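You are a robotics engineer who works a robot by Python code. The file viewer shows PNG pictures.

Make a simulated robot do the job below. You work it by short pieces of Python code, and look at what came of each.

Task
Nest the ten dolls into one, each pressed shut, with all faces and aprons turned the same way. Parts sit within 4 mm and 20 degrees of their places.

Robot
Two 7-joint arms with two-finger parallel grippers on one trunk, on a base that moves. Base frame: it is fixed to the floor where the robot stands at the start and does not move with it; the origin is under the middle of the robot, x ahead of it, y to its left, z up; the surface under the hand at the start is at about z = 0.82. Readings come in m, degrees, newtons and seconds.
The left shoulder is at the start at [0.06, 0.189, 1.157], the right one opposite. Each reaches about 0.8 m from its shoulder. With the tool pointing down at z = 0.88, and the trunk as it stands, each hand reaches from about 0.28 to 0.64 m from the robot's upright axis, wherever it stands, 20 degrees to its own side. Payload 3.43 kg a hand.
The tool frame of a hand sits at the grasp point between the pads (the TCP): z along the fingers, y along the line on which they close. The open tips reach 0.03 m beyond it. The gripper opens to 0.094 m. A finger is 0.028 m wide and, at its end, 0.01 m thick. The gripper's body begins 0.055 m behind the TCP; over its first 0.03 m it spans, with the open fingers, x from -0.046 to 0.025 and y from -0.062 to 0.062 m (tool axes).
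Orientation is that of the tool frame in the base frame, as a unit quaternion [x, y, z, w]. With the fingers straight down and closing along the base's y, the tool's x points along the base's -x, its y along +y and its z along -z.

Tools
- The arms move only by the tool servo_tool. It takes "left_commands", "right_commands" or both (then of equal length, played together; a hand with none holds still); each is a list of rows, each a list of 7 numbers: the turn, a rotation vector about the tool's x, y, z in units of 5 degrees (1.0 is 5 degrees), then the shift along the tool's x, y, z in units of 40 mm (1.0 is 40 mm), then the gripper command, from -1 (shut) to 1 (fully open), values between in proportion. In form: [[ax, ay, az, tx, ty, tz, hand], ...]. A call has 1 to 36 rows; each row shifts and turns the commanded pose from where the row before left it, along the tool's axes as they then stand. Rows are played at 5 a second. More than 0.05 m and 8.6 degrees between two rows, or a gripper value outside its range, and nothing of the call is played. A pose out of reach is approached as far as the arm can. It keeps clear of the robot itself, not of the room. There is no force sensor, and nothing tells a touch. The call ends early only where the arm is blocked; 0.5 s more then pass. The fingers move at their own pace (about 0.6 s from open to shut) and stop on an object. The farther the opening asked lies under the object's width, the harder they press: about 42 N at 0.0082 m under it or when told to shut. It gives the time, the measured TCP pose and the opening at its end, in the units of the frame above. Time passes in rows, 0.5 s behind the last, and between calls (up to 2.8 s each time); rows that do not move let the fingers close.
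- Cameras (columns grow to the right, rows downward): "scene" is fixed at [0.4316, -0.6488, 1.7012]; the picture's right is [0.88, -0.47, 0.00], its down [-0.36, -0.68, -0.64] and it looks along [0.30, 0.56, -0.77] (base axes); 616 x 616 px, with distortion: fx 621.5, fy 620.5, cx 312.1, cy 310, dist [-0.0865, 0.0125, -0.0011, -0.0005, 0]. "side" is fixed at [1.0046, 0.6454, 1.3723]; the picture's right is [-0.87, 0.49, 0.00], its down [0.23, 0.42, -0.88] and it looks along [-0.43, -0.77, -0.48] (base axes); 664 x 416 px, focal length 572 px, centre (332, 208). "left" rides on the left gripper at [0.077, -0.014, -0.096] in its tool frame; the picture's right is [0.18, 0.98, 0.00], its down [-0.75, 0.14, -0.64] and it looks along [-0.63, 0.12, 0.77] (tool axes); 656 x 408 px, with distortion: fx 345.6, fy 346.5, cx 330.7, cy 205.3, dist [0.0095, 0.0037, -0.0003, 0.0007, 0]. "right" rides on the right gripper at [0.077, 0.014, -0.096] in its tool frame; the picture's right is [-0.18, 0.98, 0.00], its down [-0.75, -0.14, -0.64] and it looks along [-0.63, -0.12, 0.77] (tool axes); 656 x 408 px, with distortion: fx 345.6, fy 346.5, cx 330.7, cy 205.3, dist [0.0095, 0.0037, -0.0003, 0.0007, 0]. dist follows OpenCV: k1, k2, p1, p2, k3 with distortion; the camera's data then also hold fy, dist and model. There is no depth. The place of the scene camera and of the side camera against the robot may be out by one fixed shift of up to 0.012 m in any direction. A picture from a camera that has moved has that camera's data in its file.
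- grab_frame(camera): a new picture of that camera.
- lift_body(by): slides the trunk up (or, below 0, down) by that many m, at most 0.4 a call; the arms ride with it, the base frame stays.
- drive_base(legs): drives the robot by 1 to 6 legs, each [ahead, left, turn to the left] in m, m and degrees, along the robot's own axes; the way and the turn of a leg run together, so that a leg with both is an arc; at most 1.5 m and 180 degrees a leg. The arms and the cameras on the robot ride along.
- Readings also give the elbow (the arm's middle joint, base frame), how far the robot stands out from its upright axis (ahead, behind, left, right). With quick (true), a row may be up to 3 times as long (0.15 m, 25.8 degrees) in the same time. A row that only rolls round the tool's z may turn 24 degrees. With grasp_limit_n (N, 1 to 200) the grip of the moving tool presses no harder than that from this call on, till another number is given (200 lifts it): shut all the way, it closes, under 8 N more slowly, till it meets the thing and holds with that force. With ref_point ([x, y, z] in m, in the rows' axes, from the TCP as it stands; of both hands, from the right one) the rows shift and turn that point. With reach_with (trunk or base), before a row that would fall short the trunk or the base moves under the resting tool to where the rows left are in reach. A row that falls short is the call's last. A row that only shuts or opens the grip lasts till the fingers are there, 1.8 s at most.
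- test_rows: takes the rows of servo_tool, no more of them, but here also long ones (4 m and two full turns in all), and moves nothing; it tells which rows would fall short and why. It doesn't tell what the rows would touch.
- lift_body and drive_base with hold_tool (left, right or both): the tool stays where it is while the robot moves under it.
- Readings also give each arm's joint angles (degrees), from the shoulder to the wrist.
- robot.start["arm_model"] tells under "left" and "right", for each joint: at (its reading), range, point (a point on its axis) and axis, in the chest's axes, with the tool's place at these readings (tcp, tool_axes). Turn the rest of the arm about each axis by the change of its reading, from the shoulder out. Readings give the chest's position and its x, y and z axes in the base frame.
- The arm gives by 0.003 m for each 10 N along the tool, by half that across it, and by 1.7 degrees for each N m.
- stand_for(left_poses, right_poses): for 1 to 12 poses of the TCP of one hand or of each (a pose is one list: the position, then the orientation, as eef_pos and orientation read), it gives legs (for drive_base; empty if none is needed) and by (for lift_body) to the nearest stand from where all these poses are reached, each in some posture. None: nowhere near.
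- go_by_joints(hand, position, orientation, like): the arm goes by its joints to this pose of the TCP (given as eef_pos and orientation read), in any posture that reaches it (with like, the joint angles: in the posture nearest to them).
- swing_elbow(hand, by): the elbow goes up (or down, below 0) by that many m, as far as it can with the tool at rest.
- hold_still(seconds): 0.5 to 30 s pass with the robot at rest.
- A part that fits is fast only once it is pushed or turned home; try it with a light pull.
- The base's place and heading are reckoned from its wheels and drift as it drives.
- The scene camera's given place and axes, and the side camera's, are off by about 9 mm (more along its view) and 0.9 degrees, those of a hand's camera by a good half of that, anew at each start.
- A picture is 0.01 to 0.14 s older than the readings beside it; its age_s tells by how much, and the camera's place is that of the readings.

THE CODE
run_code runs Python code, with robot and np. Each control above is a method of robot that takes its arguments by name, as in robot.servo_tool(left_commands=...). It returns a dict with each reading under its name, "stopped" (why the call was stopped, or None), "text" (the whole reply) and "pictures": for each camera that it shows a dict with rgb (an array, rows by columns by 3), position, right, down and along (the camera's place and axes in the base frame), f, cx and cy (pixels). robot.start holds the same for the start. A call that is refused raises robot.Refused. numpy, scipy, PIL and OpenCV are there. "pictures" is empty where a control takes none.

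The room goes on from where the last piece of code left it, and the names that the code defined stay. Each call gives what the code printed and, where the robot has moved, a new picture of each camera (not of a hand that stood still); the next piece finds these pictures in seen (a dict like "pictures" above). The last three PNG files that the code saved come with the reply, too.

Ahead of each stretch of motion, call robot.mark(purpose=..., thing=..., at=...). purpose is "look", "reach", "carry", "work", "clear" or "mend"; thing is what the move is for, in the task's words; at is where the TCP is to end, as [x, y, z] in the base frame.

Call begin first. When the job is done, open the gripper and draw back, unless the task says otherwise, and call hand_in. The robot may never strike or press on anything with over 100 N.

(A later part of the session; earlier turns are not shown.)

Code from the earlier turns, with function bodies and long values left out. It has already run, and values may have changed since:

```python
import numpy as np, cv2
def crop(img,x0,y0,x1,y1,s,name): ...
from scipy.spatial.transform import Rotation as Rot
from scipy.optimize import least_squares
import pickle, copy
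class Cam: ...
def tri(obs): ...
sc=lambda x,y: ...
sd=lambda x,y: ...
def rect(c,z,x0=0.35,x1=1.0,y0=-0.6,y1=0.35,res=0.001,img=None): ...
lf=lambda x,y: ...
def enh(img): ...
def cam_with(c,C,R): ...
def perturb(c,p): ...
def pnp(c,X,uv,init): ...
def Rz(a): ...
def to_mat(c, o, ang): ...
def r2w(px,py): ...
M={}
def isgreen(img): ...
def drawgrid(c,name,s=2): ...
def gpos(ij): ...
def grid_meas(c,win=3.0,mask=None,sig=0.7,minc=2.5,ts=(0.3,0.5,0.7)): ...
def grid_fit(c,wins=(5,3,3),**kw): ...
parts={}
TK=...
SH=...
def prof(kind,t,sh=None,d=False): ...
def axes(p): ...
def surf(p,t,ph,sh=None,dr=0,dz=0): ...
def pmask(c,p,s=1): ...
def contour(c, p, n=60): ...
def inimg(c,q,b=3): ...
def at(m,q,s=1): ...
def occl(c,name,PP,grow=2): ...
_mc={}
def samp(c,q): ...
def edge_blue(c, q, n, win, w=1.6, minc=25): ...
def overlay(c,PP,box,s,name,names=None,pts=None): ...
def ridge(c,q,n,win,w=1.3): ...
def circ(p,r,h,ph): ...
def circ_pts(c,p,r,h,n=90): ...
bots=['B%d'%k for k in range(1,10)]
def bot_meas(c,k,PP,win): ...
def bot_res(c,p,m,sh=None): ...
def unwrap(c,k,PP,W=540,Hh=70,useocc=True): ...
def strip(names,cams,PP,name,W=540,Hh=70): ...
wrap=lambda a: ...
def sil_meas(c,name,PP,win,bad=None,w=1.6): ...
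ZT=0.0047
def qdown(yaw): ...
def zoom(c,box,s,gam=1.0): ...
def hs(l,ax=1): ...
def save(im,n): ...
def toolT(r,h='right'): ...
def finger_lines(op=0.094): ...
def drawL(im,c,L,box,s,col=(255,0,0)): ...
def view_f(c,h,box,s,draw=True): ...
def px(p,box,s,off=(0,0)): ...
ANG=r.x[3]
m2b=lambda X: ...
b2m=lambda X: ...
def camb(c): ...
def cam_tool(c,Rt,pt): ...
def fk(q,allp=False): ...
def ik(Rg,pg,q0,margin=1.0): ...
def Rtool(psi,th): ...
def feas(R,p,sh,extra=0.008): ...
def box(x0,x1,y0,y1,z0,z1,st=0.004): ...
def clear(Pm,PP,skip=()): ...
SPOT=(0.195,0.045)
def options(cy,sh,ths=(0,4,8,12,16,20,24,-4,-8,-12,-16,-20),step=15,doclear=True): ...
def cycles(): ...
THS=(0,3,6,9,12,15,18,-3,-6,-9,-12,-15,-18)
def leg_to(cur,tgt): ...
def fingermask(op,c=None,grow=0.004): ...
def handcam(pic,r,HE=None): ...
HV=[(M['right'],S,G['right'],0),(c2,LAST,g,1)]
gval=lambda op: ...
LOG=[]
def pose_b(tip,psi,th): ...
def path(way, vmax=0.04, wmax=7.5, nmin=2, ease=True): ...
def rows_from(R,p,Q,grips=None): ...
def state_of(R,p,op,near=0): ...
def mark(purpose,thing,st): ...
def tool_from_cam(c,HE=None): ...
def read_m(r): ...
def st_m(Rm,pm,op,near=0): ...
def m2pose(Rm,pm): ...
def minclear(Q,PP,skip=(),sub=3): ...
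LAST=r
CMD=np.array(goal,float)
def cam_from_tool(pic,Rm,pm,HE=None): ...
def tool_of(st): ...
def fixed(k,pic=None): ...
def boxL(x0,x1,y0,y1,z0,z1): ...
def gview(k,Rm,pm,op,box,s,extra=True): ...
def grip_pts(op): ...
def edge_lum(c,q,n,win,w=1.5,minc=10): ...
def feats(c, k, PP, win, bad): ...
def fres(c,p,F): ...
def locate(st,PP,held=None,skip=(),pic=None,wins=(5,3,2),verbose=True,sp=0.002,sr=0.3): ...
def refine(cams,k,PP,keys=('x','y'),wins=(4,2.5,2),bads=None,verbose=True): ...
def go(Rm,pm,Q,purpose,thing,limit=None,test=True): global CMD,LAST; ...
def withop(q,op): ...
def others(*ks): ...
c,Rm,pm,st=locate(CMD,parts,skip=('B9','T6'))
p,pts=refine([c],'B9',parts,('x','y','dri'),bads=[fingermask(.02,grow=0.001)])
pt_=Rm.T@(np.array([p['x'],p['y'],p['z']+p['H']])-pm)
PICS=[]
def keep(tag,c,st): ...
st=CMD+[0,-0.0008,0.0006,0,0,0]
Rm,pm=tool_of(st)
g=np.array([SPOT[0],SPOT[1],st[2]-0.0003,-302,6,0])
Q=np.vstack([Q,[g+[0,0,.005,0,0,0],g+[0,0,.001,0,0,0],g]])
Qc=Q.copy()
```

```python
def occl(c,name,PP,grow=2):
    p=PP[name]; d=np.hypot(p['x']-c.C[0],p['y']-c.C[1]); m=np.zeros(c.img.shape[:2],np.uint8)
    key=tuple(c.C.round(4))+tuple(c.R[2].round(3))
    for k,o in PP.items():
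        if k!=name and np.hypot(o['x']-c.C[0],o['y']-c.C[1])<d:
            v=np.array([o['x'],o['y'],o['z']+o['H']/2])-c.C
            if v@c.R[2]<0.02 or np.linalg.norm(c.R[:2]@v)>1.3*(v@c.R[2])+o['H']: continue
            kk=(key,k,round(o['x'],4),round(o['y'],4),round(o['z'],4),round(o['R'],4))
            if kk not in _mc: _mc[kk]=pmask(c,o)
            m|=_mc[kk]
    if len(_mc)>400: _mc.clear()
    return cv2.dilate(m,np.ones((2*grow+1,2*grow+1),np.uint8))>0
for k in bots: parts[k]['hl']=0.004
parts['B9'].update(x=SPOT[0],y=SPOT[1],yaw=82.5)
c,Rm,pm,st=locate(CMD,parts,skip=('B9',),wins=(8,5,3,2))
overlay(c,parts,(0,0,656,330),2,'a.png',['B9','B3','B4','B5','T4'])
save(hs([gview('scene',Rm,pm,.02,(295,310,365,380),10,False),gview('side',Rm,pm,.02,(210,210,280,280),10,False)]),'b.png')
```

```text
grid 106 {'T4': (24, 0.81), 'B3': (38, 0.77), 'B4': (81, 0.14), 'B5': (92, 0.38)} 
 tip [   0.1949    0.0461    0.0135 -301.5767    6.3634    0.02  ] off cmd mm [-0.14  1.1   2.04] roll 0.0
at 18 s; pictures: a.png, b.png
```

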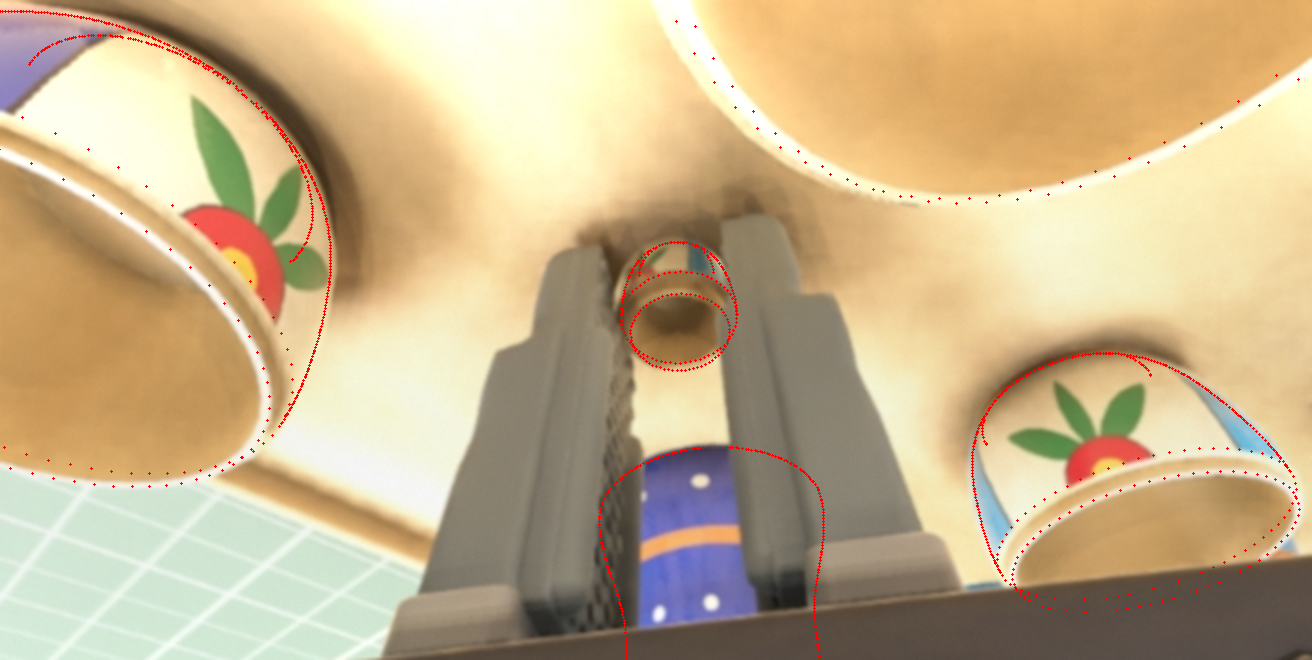

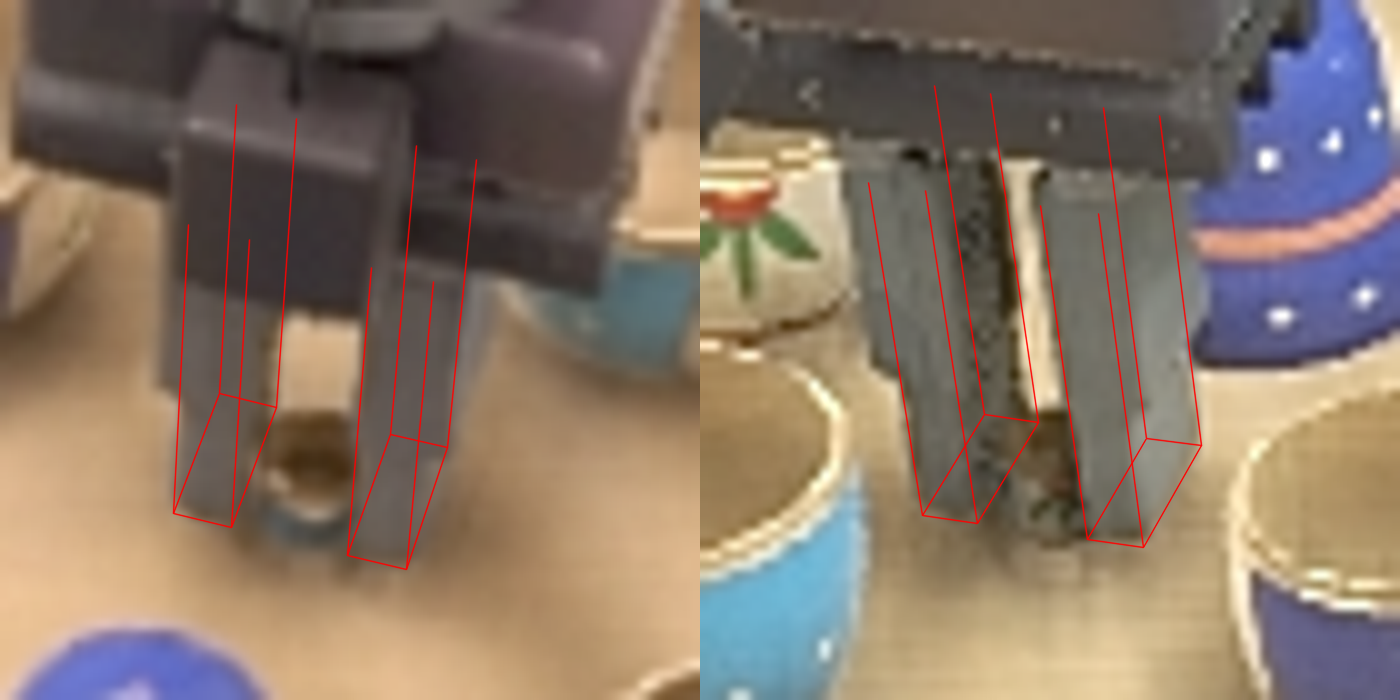

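```python
keep('B9 place',c,st)
def setlip(PP,x):
    return {k:(dict(p,H=p['H']+x[0],hl=p['hl']+x[1],dri=p.get('dri',0)+x[2],R=p['R']+x[3]) if k[0]=='B' else p) for k,p in PP.items()}
V=[]
for tag,cc,s_,PP,_,_ in PICS:
    PP={k:(dict(p,H=p['H']+0.0013,hl=0.0033) if k[0]=='B' else p) for k,p in PP.items()}; V.append([cc,s_,PP])
for win in (6,4,2.5,2):
    D=[]
    for cc,s_,PP in V:
        bad=fingermask(s_[5]); I,q,n=grid_meas(cc,3,mask=~bad,sig=1.0)
        PP2={k:p for k,p in PP.items() if k!='T1'}
        D.append(((gpos(I),q,n),{k:feats(cc,k,PP2,win,bad) for k in PP2 if k!='B9'}))
    def f(x):
        o=[]
        for i,((cc,s_,PP),(g_,F)) in enumerate(zip(V,D)):
            c_=perturb(cc,x[4+6*i:10+6*i]); P2=setlip(PP,x); o.append(np.sum((c_.proj(g_[0])-g_[1])*g_[2],1)); o+= [0.5*fres(c_,P2[k],v) for k,v in F.items() if v]
        return np.concatenate(o+[[(x[0]+x[1])/0.0003*.5,x[3]/0.0002*.5],x[4:]*100])
    r=least_squares(f,np.zeros(16),loss='soft_l1',f_scale=.2,x_scale=1e-3)
    for i,v in enumerate(V): v[0]=perturb(v[0],r.x[4+6*i:10+6*i]); v[2]=setlip(v[2],r.x)
    print(len(r.fun),np.median(np.abs(r.fun)),(r.x[:4]*1e3).round(2))
for v in V: print(st_m(*tool_from_cam(v[0]),0,v[1][3]))
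print({k:(round(V[1][2][k]['H']*1e3,1),round(V[1][2][k]['R']*1e3,1)) for k in bots},V[1][2]['B2']['hl'],V[1][2]['B2']['dri'])
overlay(V[0][0],V[0][2],(0,0,656,330),2,'a.png',['B9','B2','T1','T6']); overlay(V[1][0],V[1][2],(0,0,656,330),2,'b.png',['B9','B3','B4','B5','T4'])
```

```text
461 0.09101139507208444 [-0.87  0.51  0.33  0.01]
492 0.08815287049283055 [ 0.19 -0.26 -0.09  0.09]
493 0.08467376587914088 [ 0.07 -0.07 -0.07  0.07]
491 0.08073229373645337 [ 0.04 -0.05 -0.05  0.05]
[   0.3692   -0.1686    0.0135 -220.0028    6.2237    0.    ]
[   0.1951    0.0459    0.0136 -301.6197    6.1923    0.    ]
{'B1': (np.float64(56.6), np.float64(44.3)), 'B2': (np.float64(51.4), np.float64(40.1)), 'B3': (np.float64(46.2), np.float64(36.0)), 'B4': (np.float64(41.3), np.float64(31.9)), 'B5': (np.float64(35.7), np.float64(27.6)), 'B6': (np.float64(30.4), np.float64(23.5)), 'B7': (np.float64(25.1), np.float64(19.1)), 'B8': (np.float64(20.1), np.float64(15.0)), 'B9': (np.float64(14.9), np.float64(10.8))} 0.003438506322701136 0.00011597735346380821
at 18 s; pictures: a.png, b.png
```

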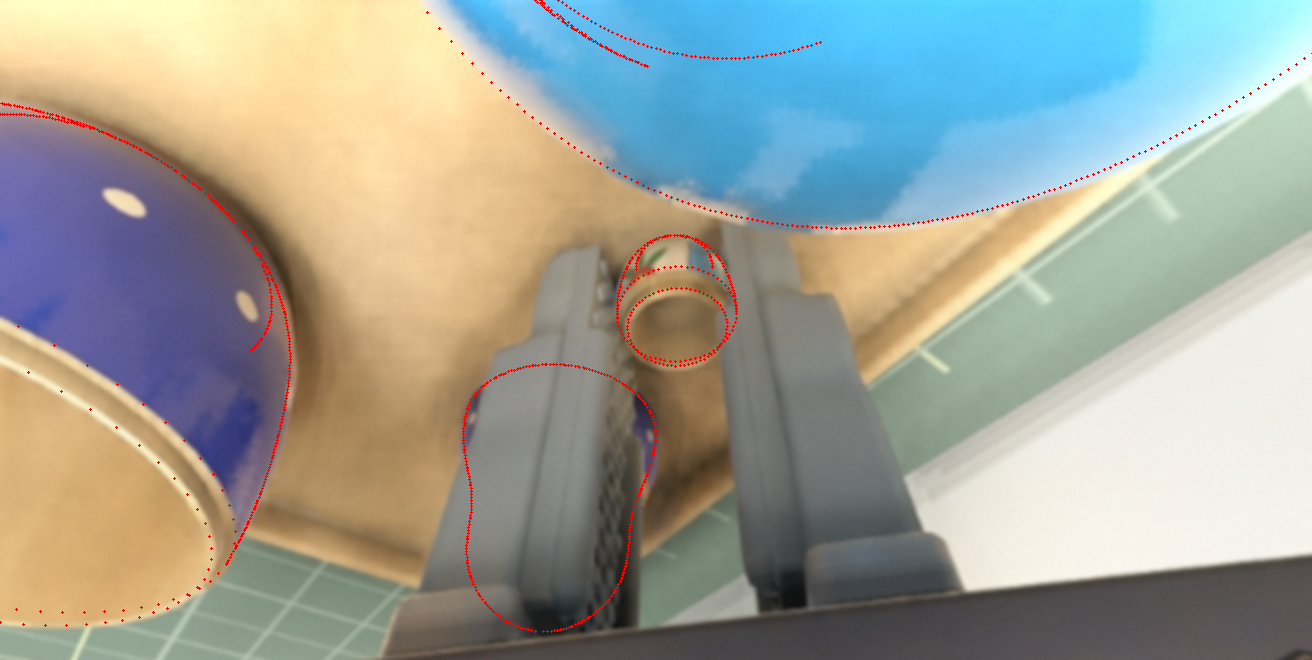

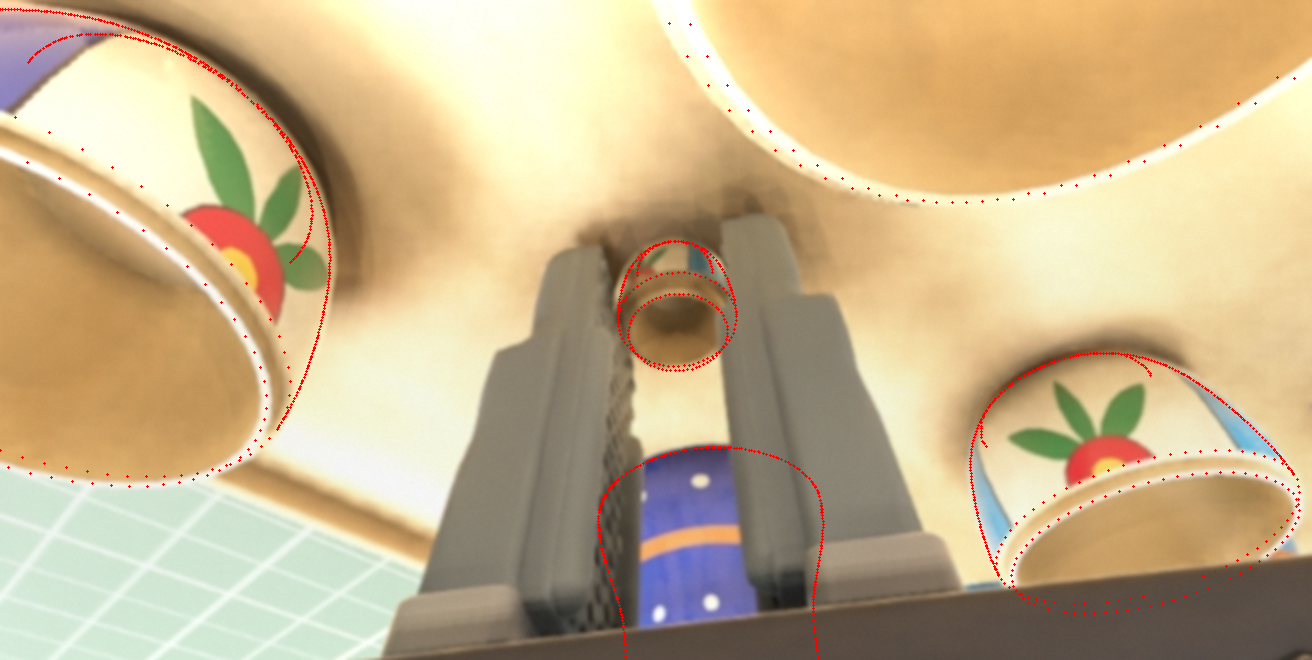

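```python
for k in bots:
    parts[k].update(H=V[1][2][k]['H'],R=V[1][2][k]['R'],hl=0.0034,dri=0.0001); parts[k]['rl']=parts[k]['R']-0.0021
Rm,pm=tool_from_cam(V[1][0]); st=st_m(Rm,pm,.02,-302)
pB,_=refine([V[1][0]],'B9',parts,('x','y'),bads=[fingermask(.02,grow=0.001)]); parts['B9']=pB
TK['D']=np.array([0,.1,.2,.3,.38,.48,.57,.65,.72,.79,.875,.95,1.])
SH['D']=np.array([float(prof('B',t/.38)) if t<=.38 else float(prof('T',(t-.38)/.62)) for t in TK['D']]); SH['D'][-1]=0
parts['D10'].update(R=0.0066,H=0.026)
nb=[np.zeros(M[k].img.shape[:2],bool) for k in ('scene','side')]
p,_=refine([M['scene'],M['side']],'D10',parts,('x','y','H'),bads=nb); parts['D10']=p; print(p)
save(hs([overlay(M['side'],parts,(118,305,142,337),16,None,['D10']),overlay(M['scene'],parts,(395,267,419,295),16,None,['D10'])]),'a.png')
strip(['D10'],[M['side']],parts,'b.png',1080,200)
SHO=b2m(np.array(LAST['chest position'])+np.array([0.059,-0.1885,0])@np.array(LAST['chest axes']))-[0.0017,0.005,0.002]; print(SHO)
CY=cycles()
for c_ in CY[1:3]:
    print(c_[0],[round(p[1]) for p in c_[2]])
    for o in options(c_,SHO,THS+(21,),step=10): 
        if abs(o[0])>=90: print('  ',int(o[0]),o[1],o[2],' '.join('%d/%s'%(a,b[:3]) for a,b in o[3]))
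for _,r_,*_q in LOG:
    R_,p_=fk(np.array(r_['right_joint angles'])); A=np.array(r_['chest axes']).T; print(b2m(A@(p_+.03*R_[:,2])+r_['chest position']),st_m(*read_m(r_),0)[:3])
```

```text
B9 n 66 res 0.74 {'x': -0.45, 'y': 0.79}
D10 n 28 res 0.08 {'x': 1.02, 'y': -0.34, 'H': 0.5}
{'kind': 'D', 'x': np.float64(0.38496803644577077), 'y': np.float64(0.16973771637622473), 'z': 0.0047, 'H': np.float64(0.02649980888281036), 'R': 0.0066, 'yaw': 5}
[-0.1959 -0.0534  0.3372]
D10 [0, 75]
   -180 15 [-23, 69] 3/B6 2/B9
   -170 15 [-12, 79] 1/B6 2/B9
   -160 15 [-1, 90] 2/B6 2/B9
   -150 15 [10, 99] 5/B6 2/B9
   -140 15 [21, 109] 9/B6 2/B9
   -130 15 [32, 118] 12/B6 2/B9
   -120 18 [44, 129] 13/B6 2/B9
   -110 21 [55, 139] 13/B6 2/B9
   160 18 [-46, 49] 8/B6 2/B9
   170 15 [-34, 58] 5/B6 2/B9
T9 [0, 70, 64]
   -180 15 [23, 64, 67] 4/T6 20/B3 4/B8
   -170 18 [34, 76, 78] 6/T6 18/B3 4/B8
   -160 21 [46, 88, 90] 7/T6 16/B3 3/B8
   120 21 [-45, -5, 0] 11/T6 21/B4 3/B8
   130 18 [-33, 7, 12] 10/T6 25/B4 4/B8
   140 15 [-22, 19, 23] 7/T6 27/B4 4/B8
   150 15 [-11, 30, 34] 3/T6 27/B4 4/B8
   160 15 [1, 42, 45] 0/T6 26/B4 4/B8
   170 15 [12, 53, 56] 1/T6 23/B3 4/B8
[ 0.3703 -0.1658  0.0647] [ 0.3708 -0.164   0.0648]
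[ 0.3707 -0.1644  0.0157] [ 0.3706 -0.164   0.0158]
[0.195  0.0486 0.0162] [0.1969 0.0498 0.0152]
at 18 s; pictures: a.png, b.png
```

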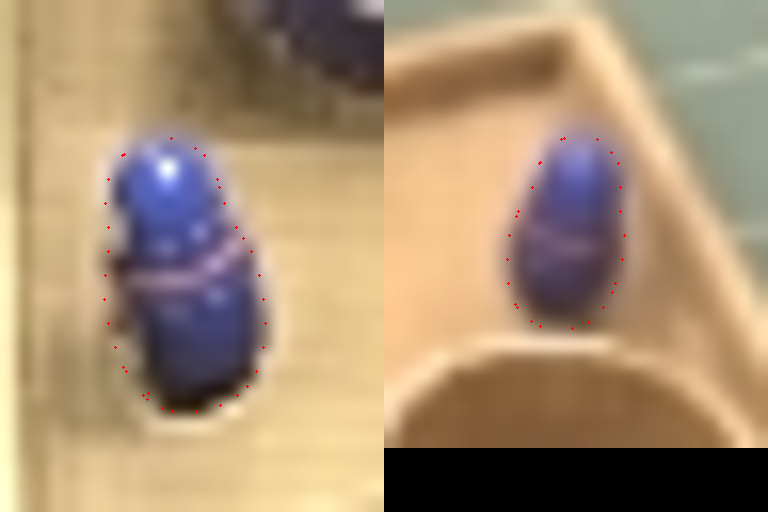

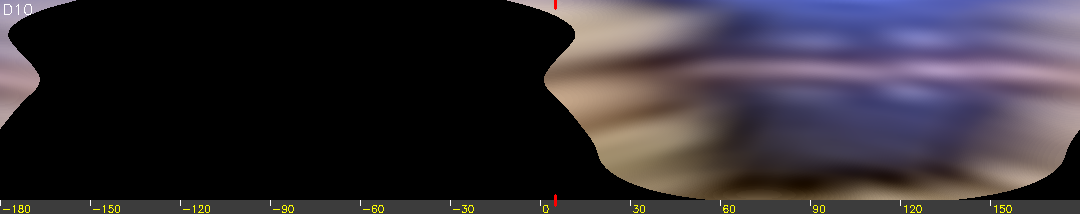

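```python
parts['D10']['yaw']=15
p=parts['D10']; a=withop(st,0.032); h=np.array([p['x'],p['y'],0.056,-135,15,0.02])
Q=np.vstack([[a],path([a,a+[0,0,.03,0,0,0],a+[0.02,0.015,.08,15,0,0],[0.34,0.145,0.09,-165,13,0.022],h],vmax=0.035)])
print(minclear(Q[1:],parts,('B9',)),len(Q))
r=go(Rm,pm,Q,'reach','smallest doll')
```

```text
(np.float64(0.01631044882200783), 'B3') 27
t 24.8 rows 27 stopped None open 0.02 read-cmd mm [ 2.   4.1 -1.6] [-0.03  0.03] q [71.8, 73.3, 1.6, 46.1, 9.0, 45.7, -32.1] chest z 1.158
at 25 s; pictures: scene, right, side
```

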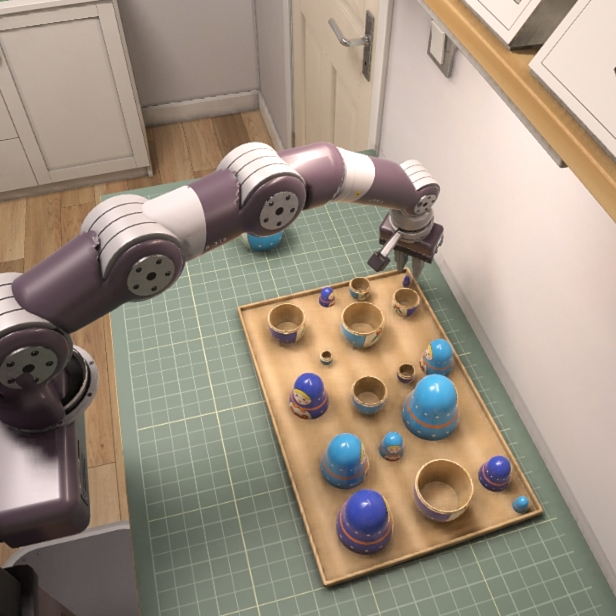

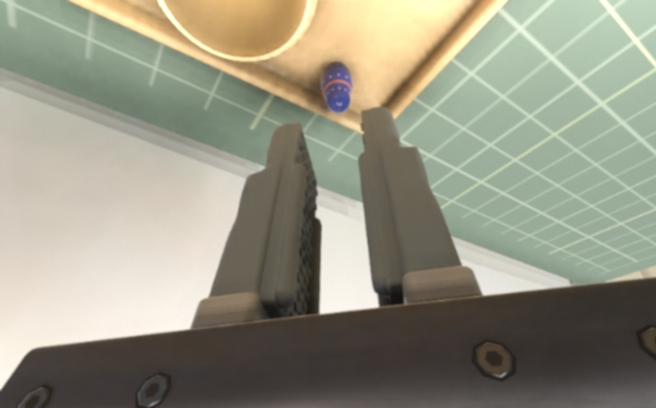

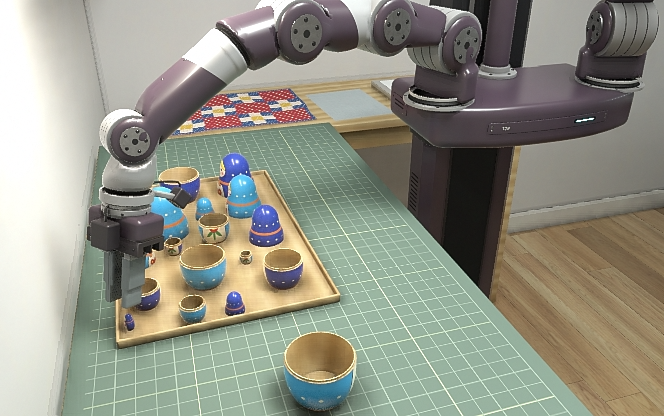

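```python
c,Rm,pm,st=locate(CMD,parts,skip=('D10',),wins=(8,5,3,2)); keep('D10 hover',c,st)
FS=[fixed('scene'),fixed('side')]
p,pts=refine([c]+FS,'D10',parts,('x','y','H','R'),bads=[fingermask(.02)]+nb)
pb,_=refine(FS,'B9',parts,('x','y'),bads=nb)
parts['D10']=p; parts['B9']=pb
save(hs([overlay(c,parts,(305,50,370,125),10,None,['D10'],pts),gview('side',Rm,pm,.02,(100,265,170,340),10,False)]),'a.png')
strip(['D10','B9'],[c,FS[1]],parts,'b.png',720,160)
```

```text
grid 213 {'B6': (68, 0.28)} 
 tip [   0.3871    0.1684    0.0531 -135.2331   14.9568    0.02  ] off cmd mm [ 2.17 -1.37 -2.92] roll -0.12
D10 n 70 res 0.07 {'x': 0.17, 'y': -0.06, 'H': -0.72, 'R': 0.04}
B9 n 49 res 0.2 {'x': 0.53, 'y': -0.19}
at 25 s; pictures: a.png, b.png
```

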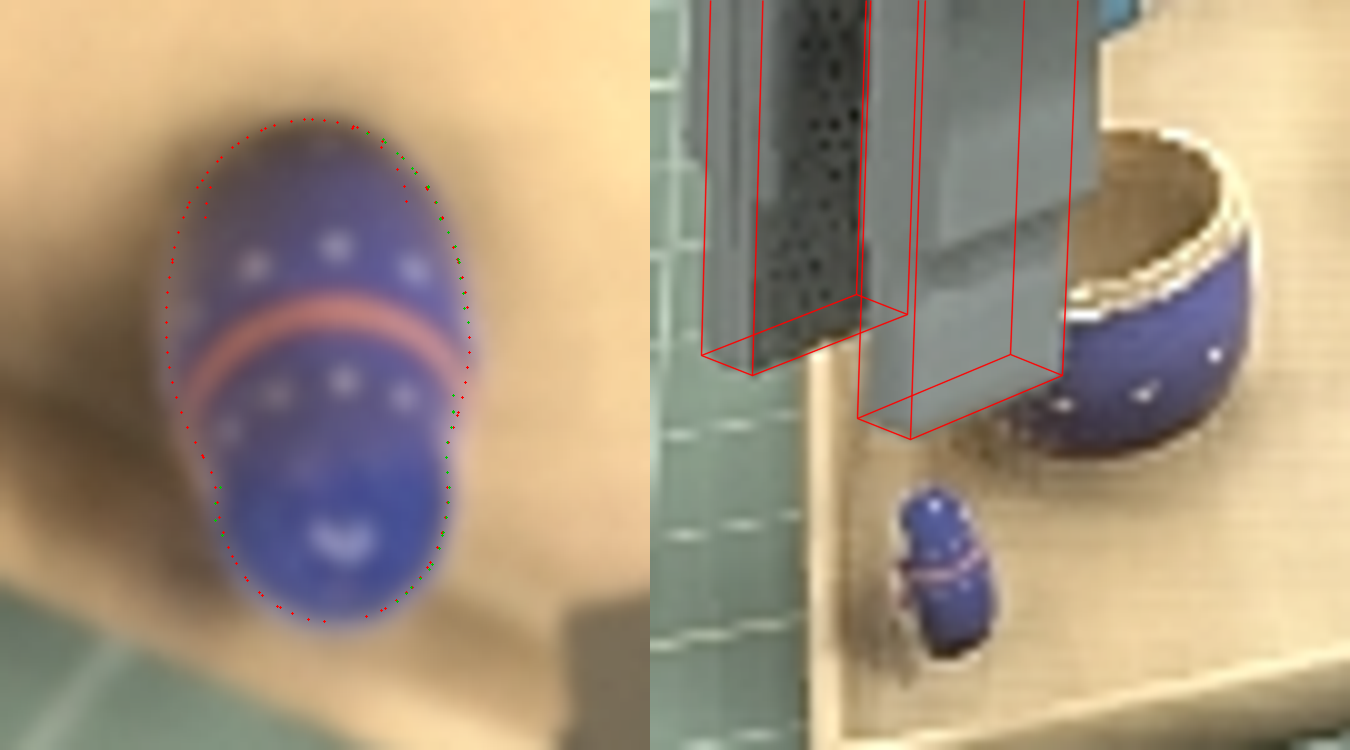

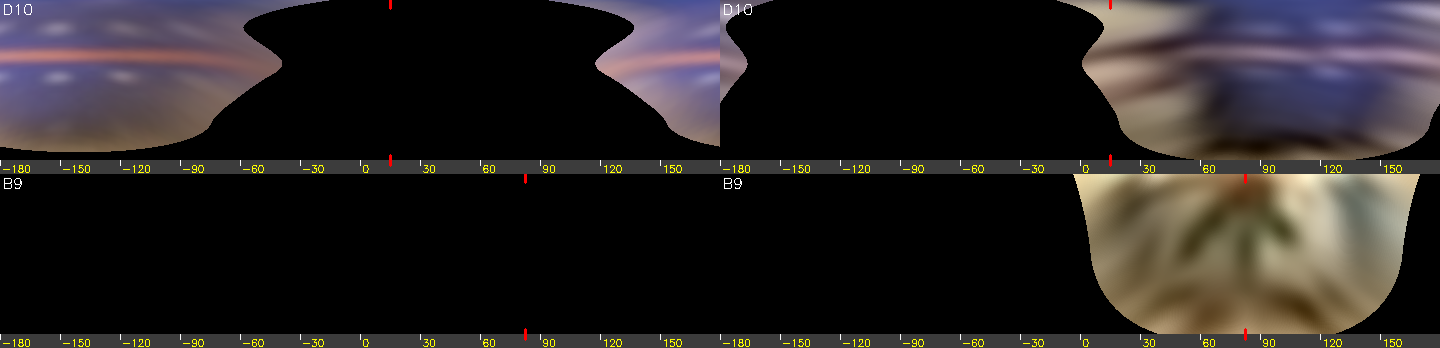

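```python
parts['D10']['yaw']=13
def play(R,p,rows):
    for w in rows:
        p=p+R@np.array(w[3:6])*.04; R=R@Rot.from_rotvec(np.radians(np.array(w[:3])*5)).as_matrix()
    return R,p
R_,p_=toolT(HV[2][1]); prev=HV[2][1]
for rows_,r_,*_q in LOG:
    R_,p_=play(R_,p_,rows_); Rr,pr=toolT(r_); R1,p1=play(*toolT(prev),rows_); prev=r_
    T=Rz(ANG).T
    print('chain',(T@(pr-p_)*1e3).round(1),np.degrees(T@Rot.from_matrix(Rr@R_.T).as_rotvec()).round(2),'  per call',(T@(pr-p1)*1e3).round(1),np.degrees(T@Rot.from_matrix(Rr@R1.T).as_rotvec()).round(2))
print(LAST['text'])
t=robot.test_rows(right_commands=[[0,0,0,0,0,20,0]]); print(t)
```

```text
chain [ 1.6  0.  -0.4] [ 0.01  0.06 -0.13]   per call [ 1.6  0.  -0.4] [ 0.01  0.06 -0.13]
chain [ 1.1 -1.4  2.3] [-0.23  0.19 -0.2 ]   per call [-0.5 -1.4  2.7] [-0.24  0.12 -0.07]
chain [ 3.  -0.   2.2] [-0.08  0.14  0.06]   per call [1.1 0.8 0.2] [ 0.15 -0.05  0.27]
chain [ 3.3  0.  -1.6] [-0.17 -0.01 -0.13]   per call [ 0.4 -0.2 -3.2] [-0.09 -0.15 -0.2 ]
time: 24.8
left_eef_pos: [0.1075, 0.2492, 1.0907]
left_orientation: [-0.63, 0.777, 0.0, 0.0]
left_opening: 0.0941
left_joint angles: [-13.8, 9.3, 14.5, 106.6, 0.1, 49.7, 13.7]
left_elbow: [0.0079, 0.0408, 1.4436]
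right_eef_pos: [0.932, -0.0546, 0.9016]
right_orientation: [-0.28, 0.951, 0.035, 0.126]
right_opening: 0.02
right_joint angles: [71.8, 73.3, 1.6, 46.1, 9.0, 45.7, -32.1]
right_elbow: [0.6337, -0.1103, 1.2117]
right joints allow a turn about the tool's z of: [200.0, -140.0]
trunk travel left (down, up): [-0.729, 0.261]
robot x, y, heading: [0.1264, -0.1661, 78.3]
stands out: [0.45, 0.256, 0.266, 0.806]
chest position: [0.1287, -0.1649, 1.158]
chest axes: [[0.2065, 0.9784, -0.001], [-0.9784, 0.2065, 0.0019], [0.0021, 0.0006, 1.0]]
{'stopped': None, 'text': 'right hand would fall short: row 1 (row 1: joint 6 at its end (1 is at the shoulder); short by 0.728 m and 0.0 degrees; no clear posture reaches the last pose from here; with reach_with the robot looks for a place from which the rows are in reach)', 'right hand would fall short': 'row 1 (row 1: joint 6 at its end (1 is at the shoulder); short by 0.728 m and 0.0 degrees; no clear posture reaches the last pose from here; with reach_with the robot looks for a place from which the rows are in reach)', 'pictures': {}}
at 25 s; pictures: scene, side
```

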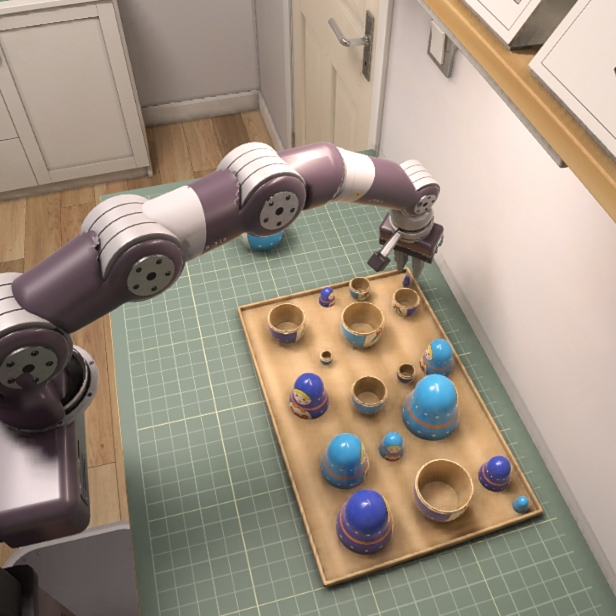

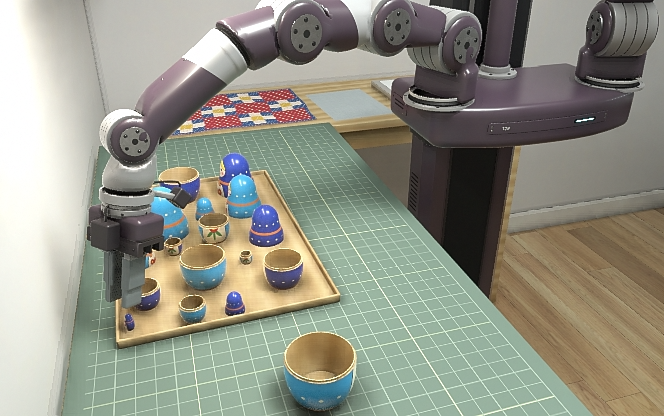

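```python
p=parts['D10']; g=np.array([p['x'],p['y'],ZT+0.0195,-135,15,0.02])
Q=path([st,g+[0,0,.012,0,0,0],g],vmax=0.012); print(minclear(Q,parts,('D10',)))
r=go(Rm,pm,Q,'reach','smallest doll')
```

```text
(np.float64(0.011083018241459684), 'B6')
t 26.1 rows 5 stopped None open 0.02 read-cmd mm [-1.1  4.3  2.2] [ 0.55 -0.06] q [71.6, 76.5, 2.2, 44.5, 9.4, 43.7, -33.0] chest z 1.158
at 26 s; pictures: scene, right, side
```

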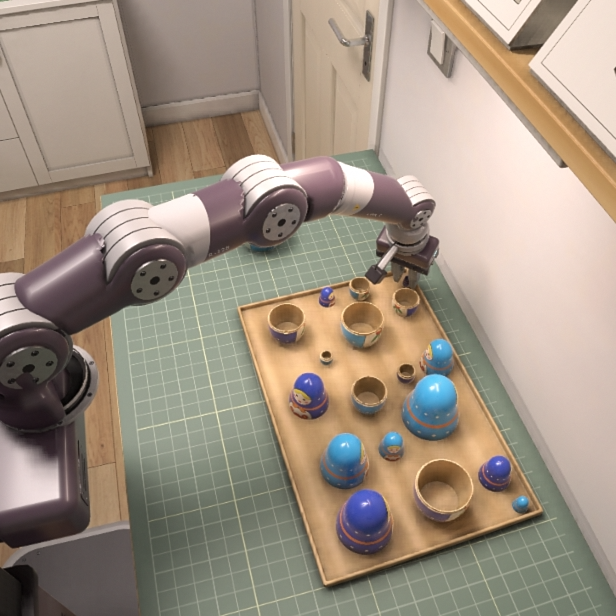

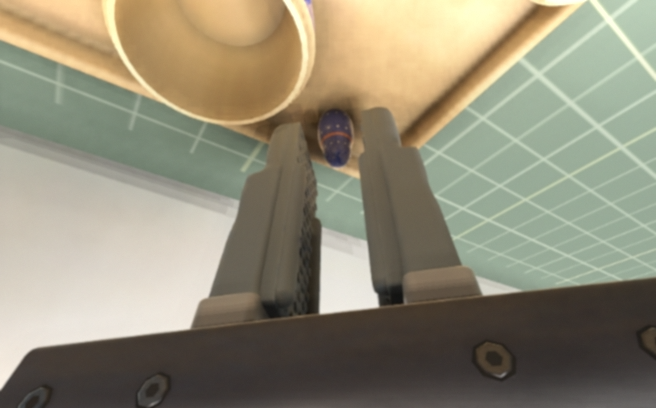

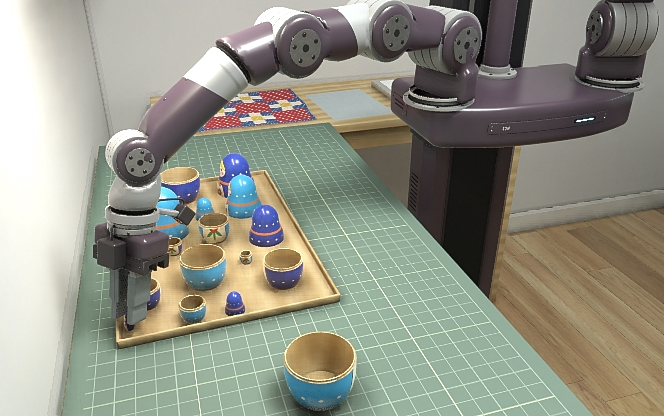

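```python
c,Rm,pm,st=locate(CMD,parts,skip=('D10',),wins=(8,5,3,2)); keep('D10 pre',c,st)
p,pts=refine([c],'D10',parts,('x','y'),bads=[fingermask(.02,grow=.001)])
print('in tool',Rm.T@(np.array([p['x'],p['y'],st[2]])-pm)*1e3)
save(hs([overlay(c,parts,(295,95,385,195),8,None,['D10'],pts),gview('side',Rm,pm,.02,(100,275,170,350),10,False)]),'a.png')
```

```text
grid 180 {'B6': (106, 0.17)} 
 tip [   0.3842    0.1689    0.0241 -134.7616   14.8315    0.02  ] off cmd mm [-0.94 -0.81 -0.08] roll 0.02
D10 n 10 res 0.02 {'x': -0.34, 'y': 0.14}
in tool [-1.0591  0.2397 30.2805]
at 26 s; pictures: a.png
```

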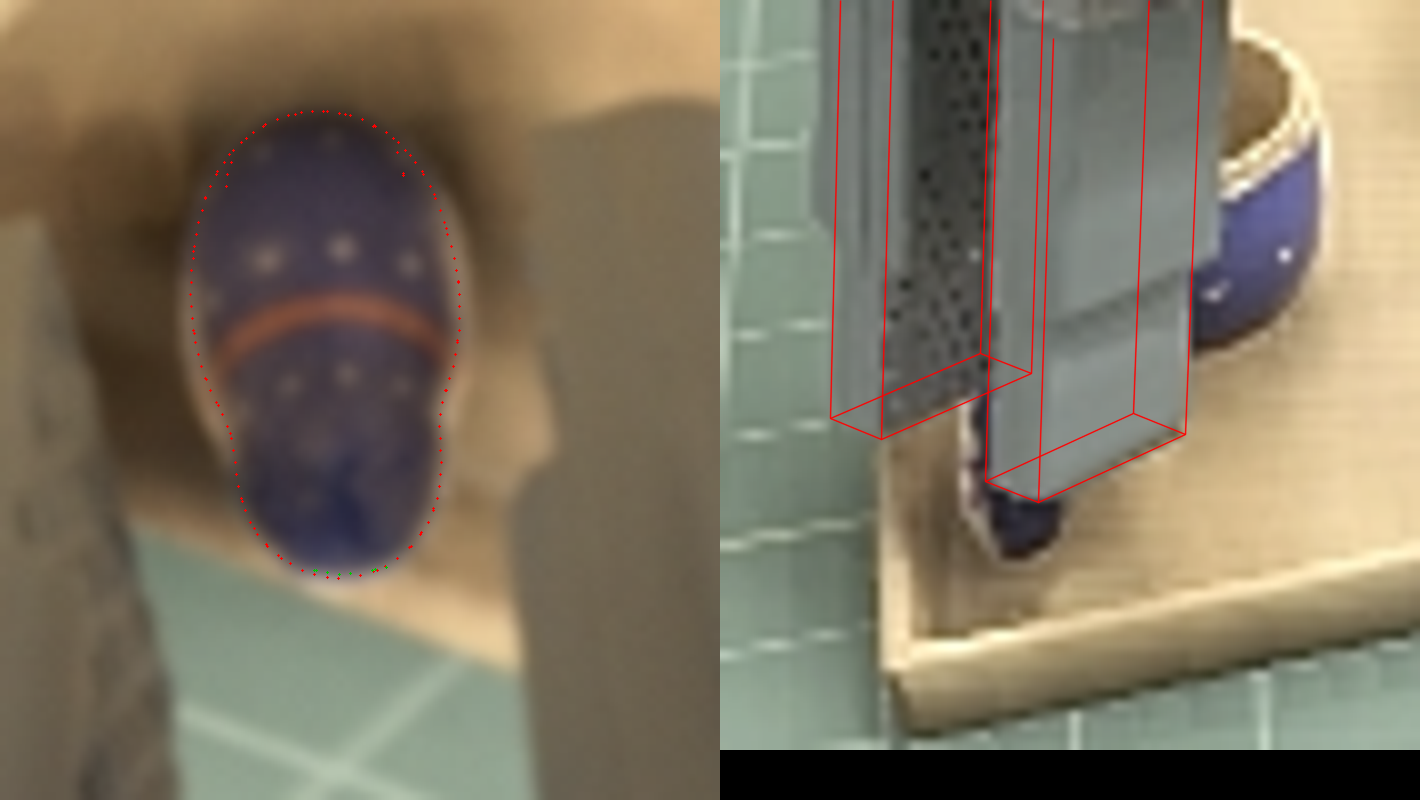

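```python
def attach(p,Rm,pm):
    # pose of a part in the tool frame: origin, and its axes with the yaw
    return Rm.T@(np.array([p['x'],p['y'],p['z']])-pm),Rm.T@axes(p)@Rz(p['yaw'])
def placed(p,hold,Rm,pm):
    o=pm+Rm@hold[0]; A=Rm@hold[1]; z=A[:,2]; ax=np.cross([0,0,1],z); s=np.linalg.norm(ax); ax=ax*(np.arcsin(min(s,1))/s if s>1e-9 else 0)
    q=dict(p,x=o[0],y=o[1],z=o[2],ax=ax[0],ay=ax[1]); B=axes(q).T@A; q['yaw']=np.degrees(np.arctan2(B[1,0],B[0,0])); return q
def tip_for(hold,pos,psi,th,op=0):
    R=Rtool(psi,th); return np.r_[np.array(pos)-R@hold[0]+0.03*R[:,2],psi,th,op]
d=dict(parts['D10']); HOLD=attach(d,Rm,pm); o=HOLD[0]; print(o*1e3)
B=parts['B9']; psi=st[3]+wrap(B['yaw']-d['yaw'])
h=tip_for(HOLD,[B['x'],B['y'],ZT+0.0183+0.010],psi,st[4]); a=withop(st,0)
Q=np.vstack([[a],path([a,a+[0,0,.025,0,0,0],a+[-.02,-.012,.062,5,0,0],h+[.03,.02,.038,-12,0,0],h],vmax=0.035)])
Qc=Q.copy(); Qc[:,5]=.01; print(minclear(Qc,parts,('D10',)),len(Q)); print(Q[:,:3].round(3).tolist())
r=go(Rm,pm,Q,'carry','smallest doll',limit=9)
```

```text
[ 3.7746 -0.1011 49.0892]
(np.float64(0.010123234990910538), 'B6') 14
[[0.384, 0.169, 0.024], [0.384, 0.169, 0.035], [0.383, 0.168, 0.059], [0.366, 0.158, 0.086], [0.343, 0.143, 0.088], [0.323, 0.13, 0.089], [0.304, 0.117, 0.089], [0.285, 0.105, 0.09], [0.267, 0.092, 0.09], [0.249, 0.08, 0.09], [0.231, 0.068, 0.09], [0.212, 0.056, 0.081], [0.201, 0.048, 0.062], [0.196, 0.044, 0.052]]
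t 30.2 rows 14 stopped None open 0.0091 read-cmd mm [-1.7  4.1  4.1] [0.33 0.04] q [84.4, 39.0, 22.8, 90.0, 24.6, 35.5, -130.1] chest z 1.1575
at 30 s; pictures: scene, right, side
```

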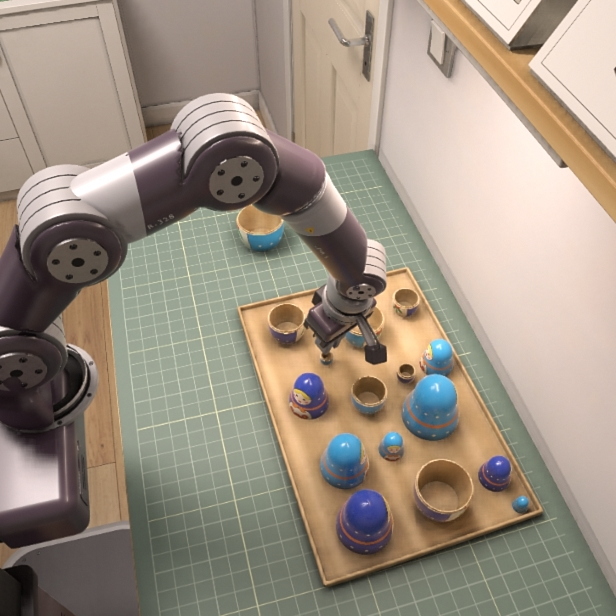

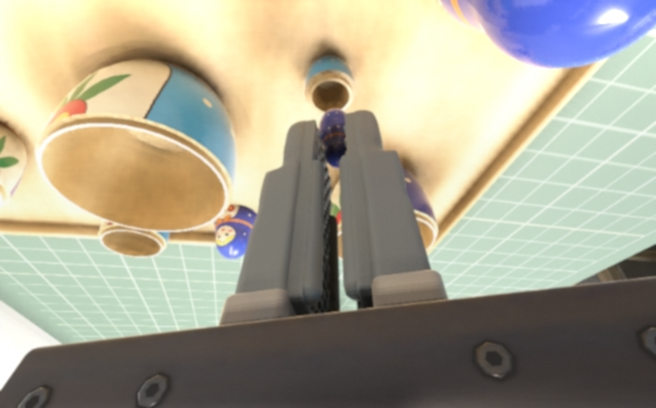

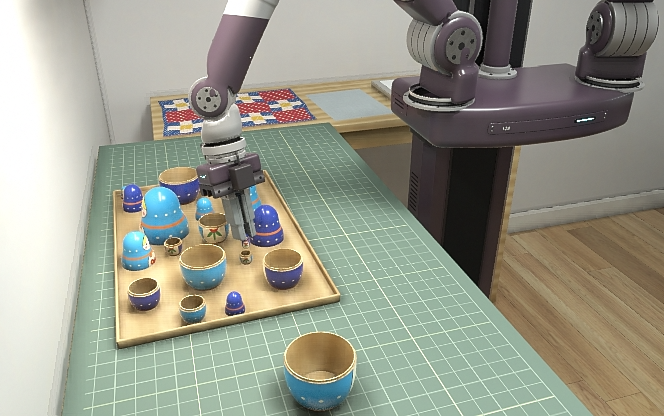

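```python
def heldmask(c,p,g=4): return cv2.dilate(pmask(c,p),np.ones((2*g+1,2*g+1),np.uint8))>0
def look(name,hold,target,wins=(8,5,3,2)):
    R0,p0=tool_of(CMD); c0=cam_from_tool(seen['right'],R0,p0)
    hm=heldmask(c0,placed(parts[name],hold,R0,p0)) if name else None
    PP=others(name); c,Rm,pm,st=locate(CMD,PP,held=hm,skip=(target,),wins=wins); keep('%s over %s'%(name,target),c,st)
    return c,Rm,pm,st,hm
c,Rm,pm,st,hm=look('D10',HOLD,'B9')
d=placed(parts['D10'],HOLD,Rm,pm); print({k:round(float(v),4) for k,v in d.items() if k!='kind'})
B,pts=refine([c],'B9',others('D10'),('x','y'),bads=[fingermask(.009)|hm])
FS=[fixed('scene'),fixed('side')]
PP=dict(parts,D10=d,B9=B)
save(hs([overlay(c,PP,(295,45,370,180),7,None,['D10','B9'],pts),overlay(FS[1],PP,(228,228,264,272),20,None,['D10','B9'])]),'a.png')
save(hs([zoom(c,(295,45,370,180),7),zoom(FS[1],(228,228,264,272),20)]),'b.png')
strip(['D10','B9'],[c,FS[1]],{k:PP[k] for k in ('D10','B9')},'c.png',720,160)
```

```text
grid 573 {'T4': (96, 0.54), 'B3': (184, 0.21), 'B7': (91, 0.43)} 
 tip [  0.1942   0.0449   0.0546 -65.2515  14.8514   0.0091] off cmd mm [-1.32  0.43  2.13] roll 0.03
{'x': 0.1937, 'y': 0.046, 'z': 0.0351, 'H': 0.0258, 'R': 0.0066, 'yaw': 82.513, 'ax': 0.0002, 'ay': 0.0003}
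B9 n 63 res 0.23 {'x': -0.23, 'y': -0.17}
at 30 s; pictures: a.png, b.png, c.png
```

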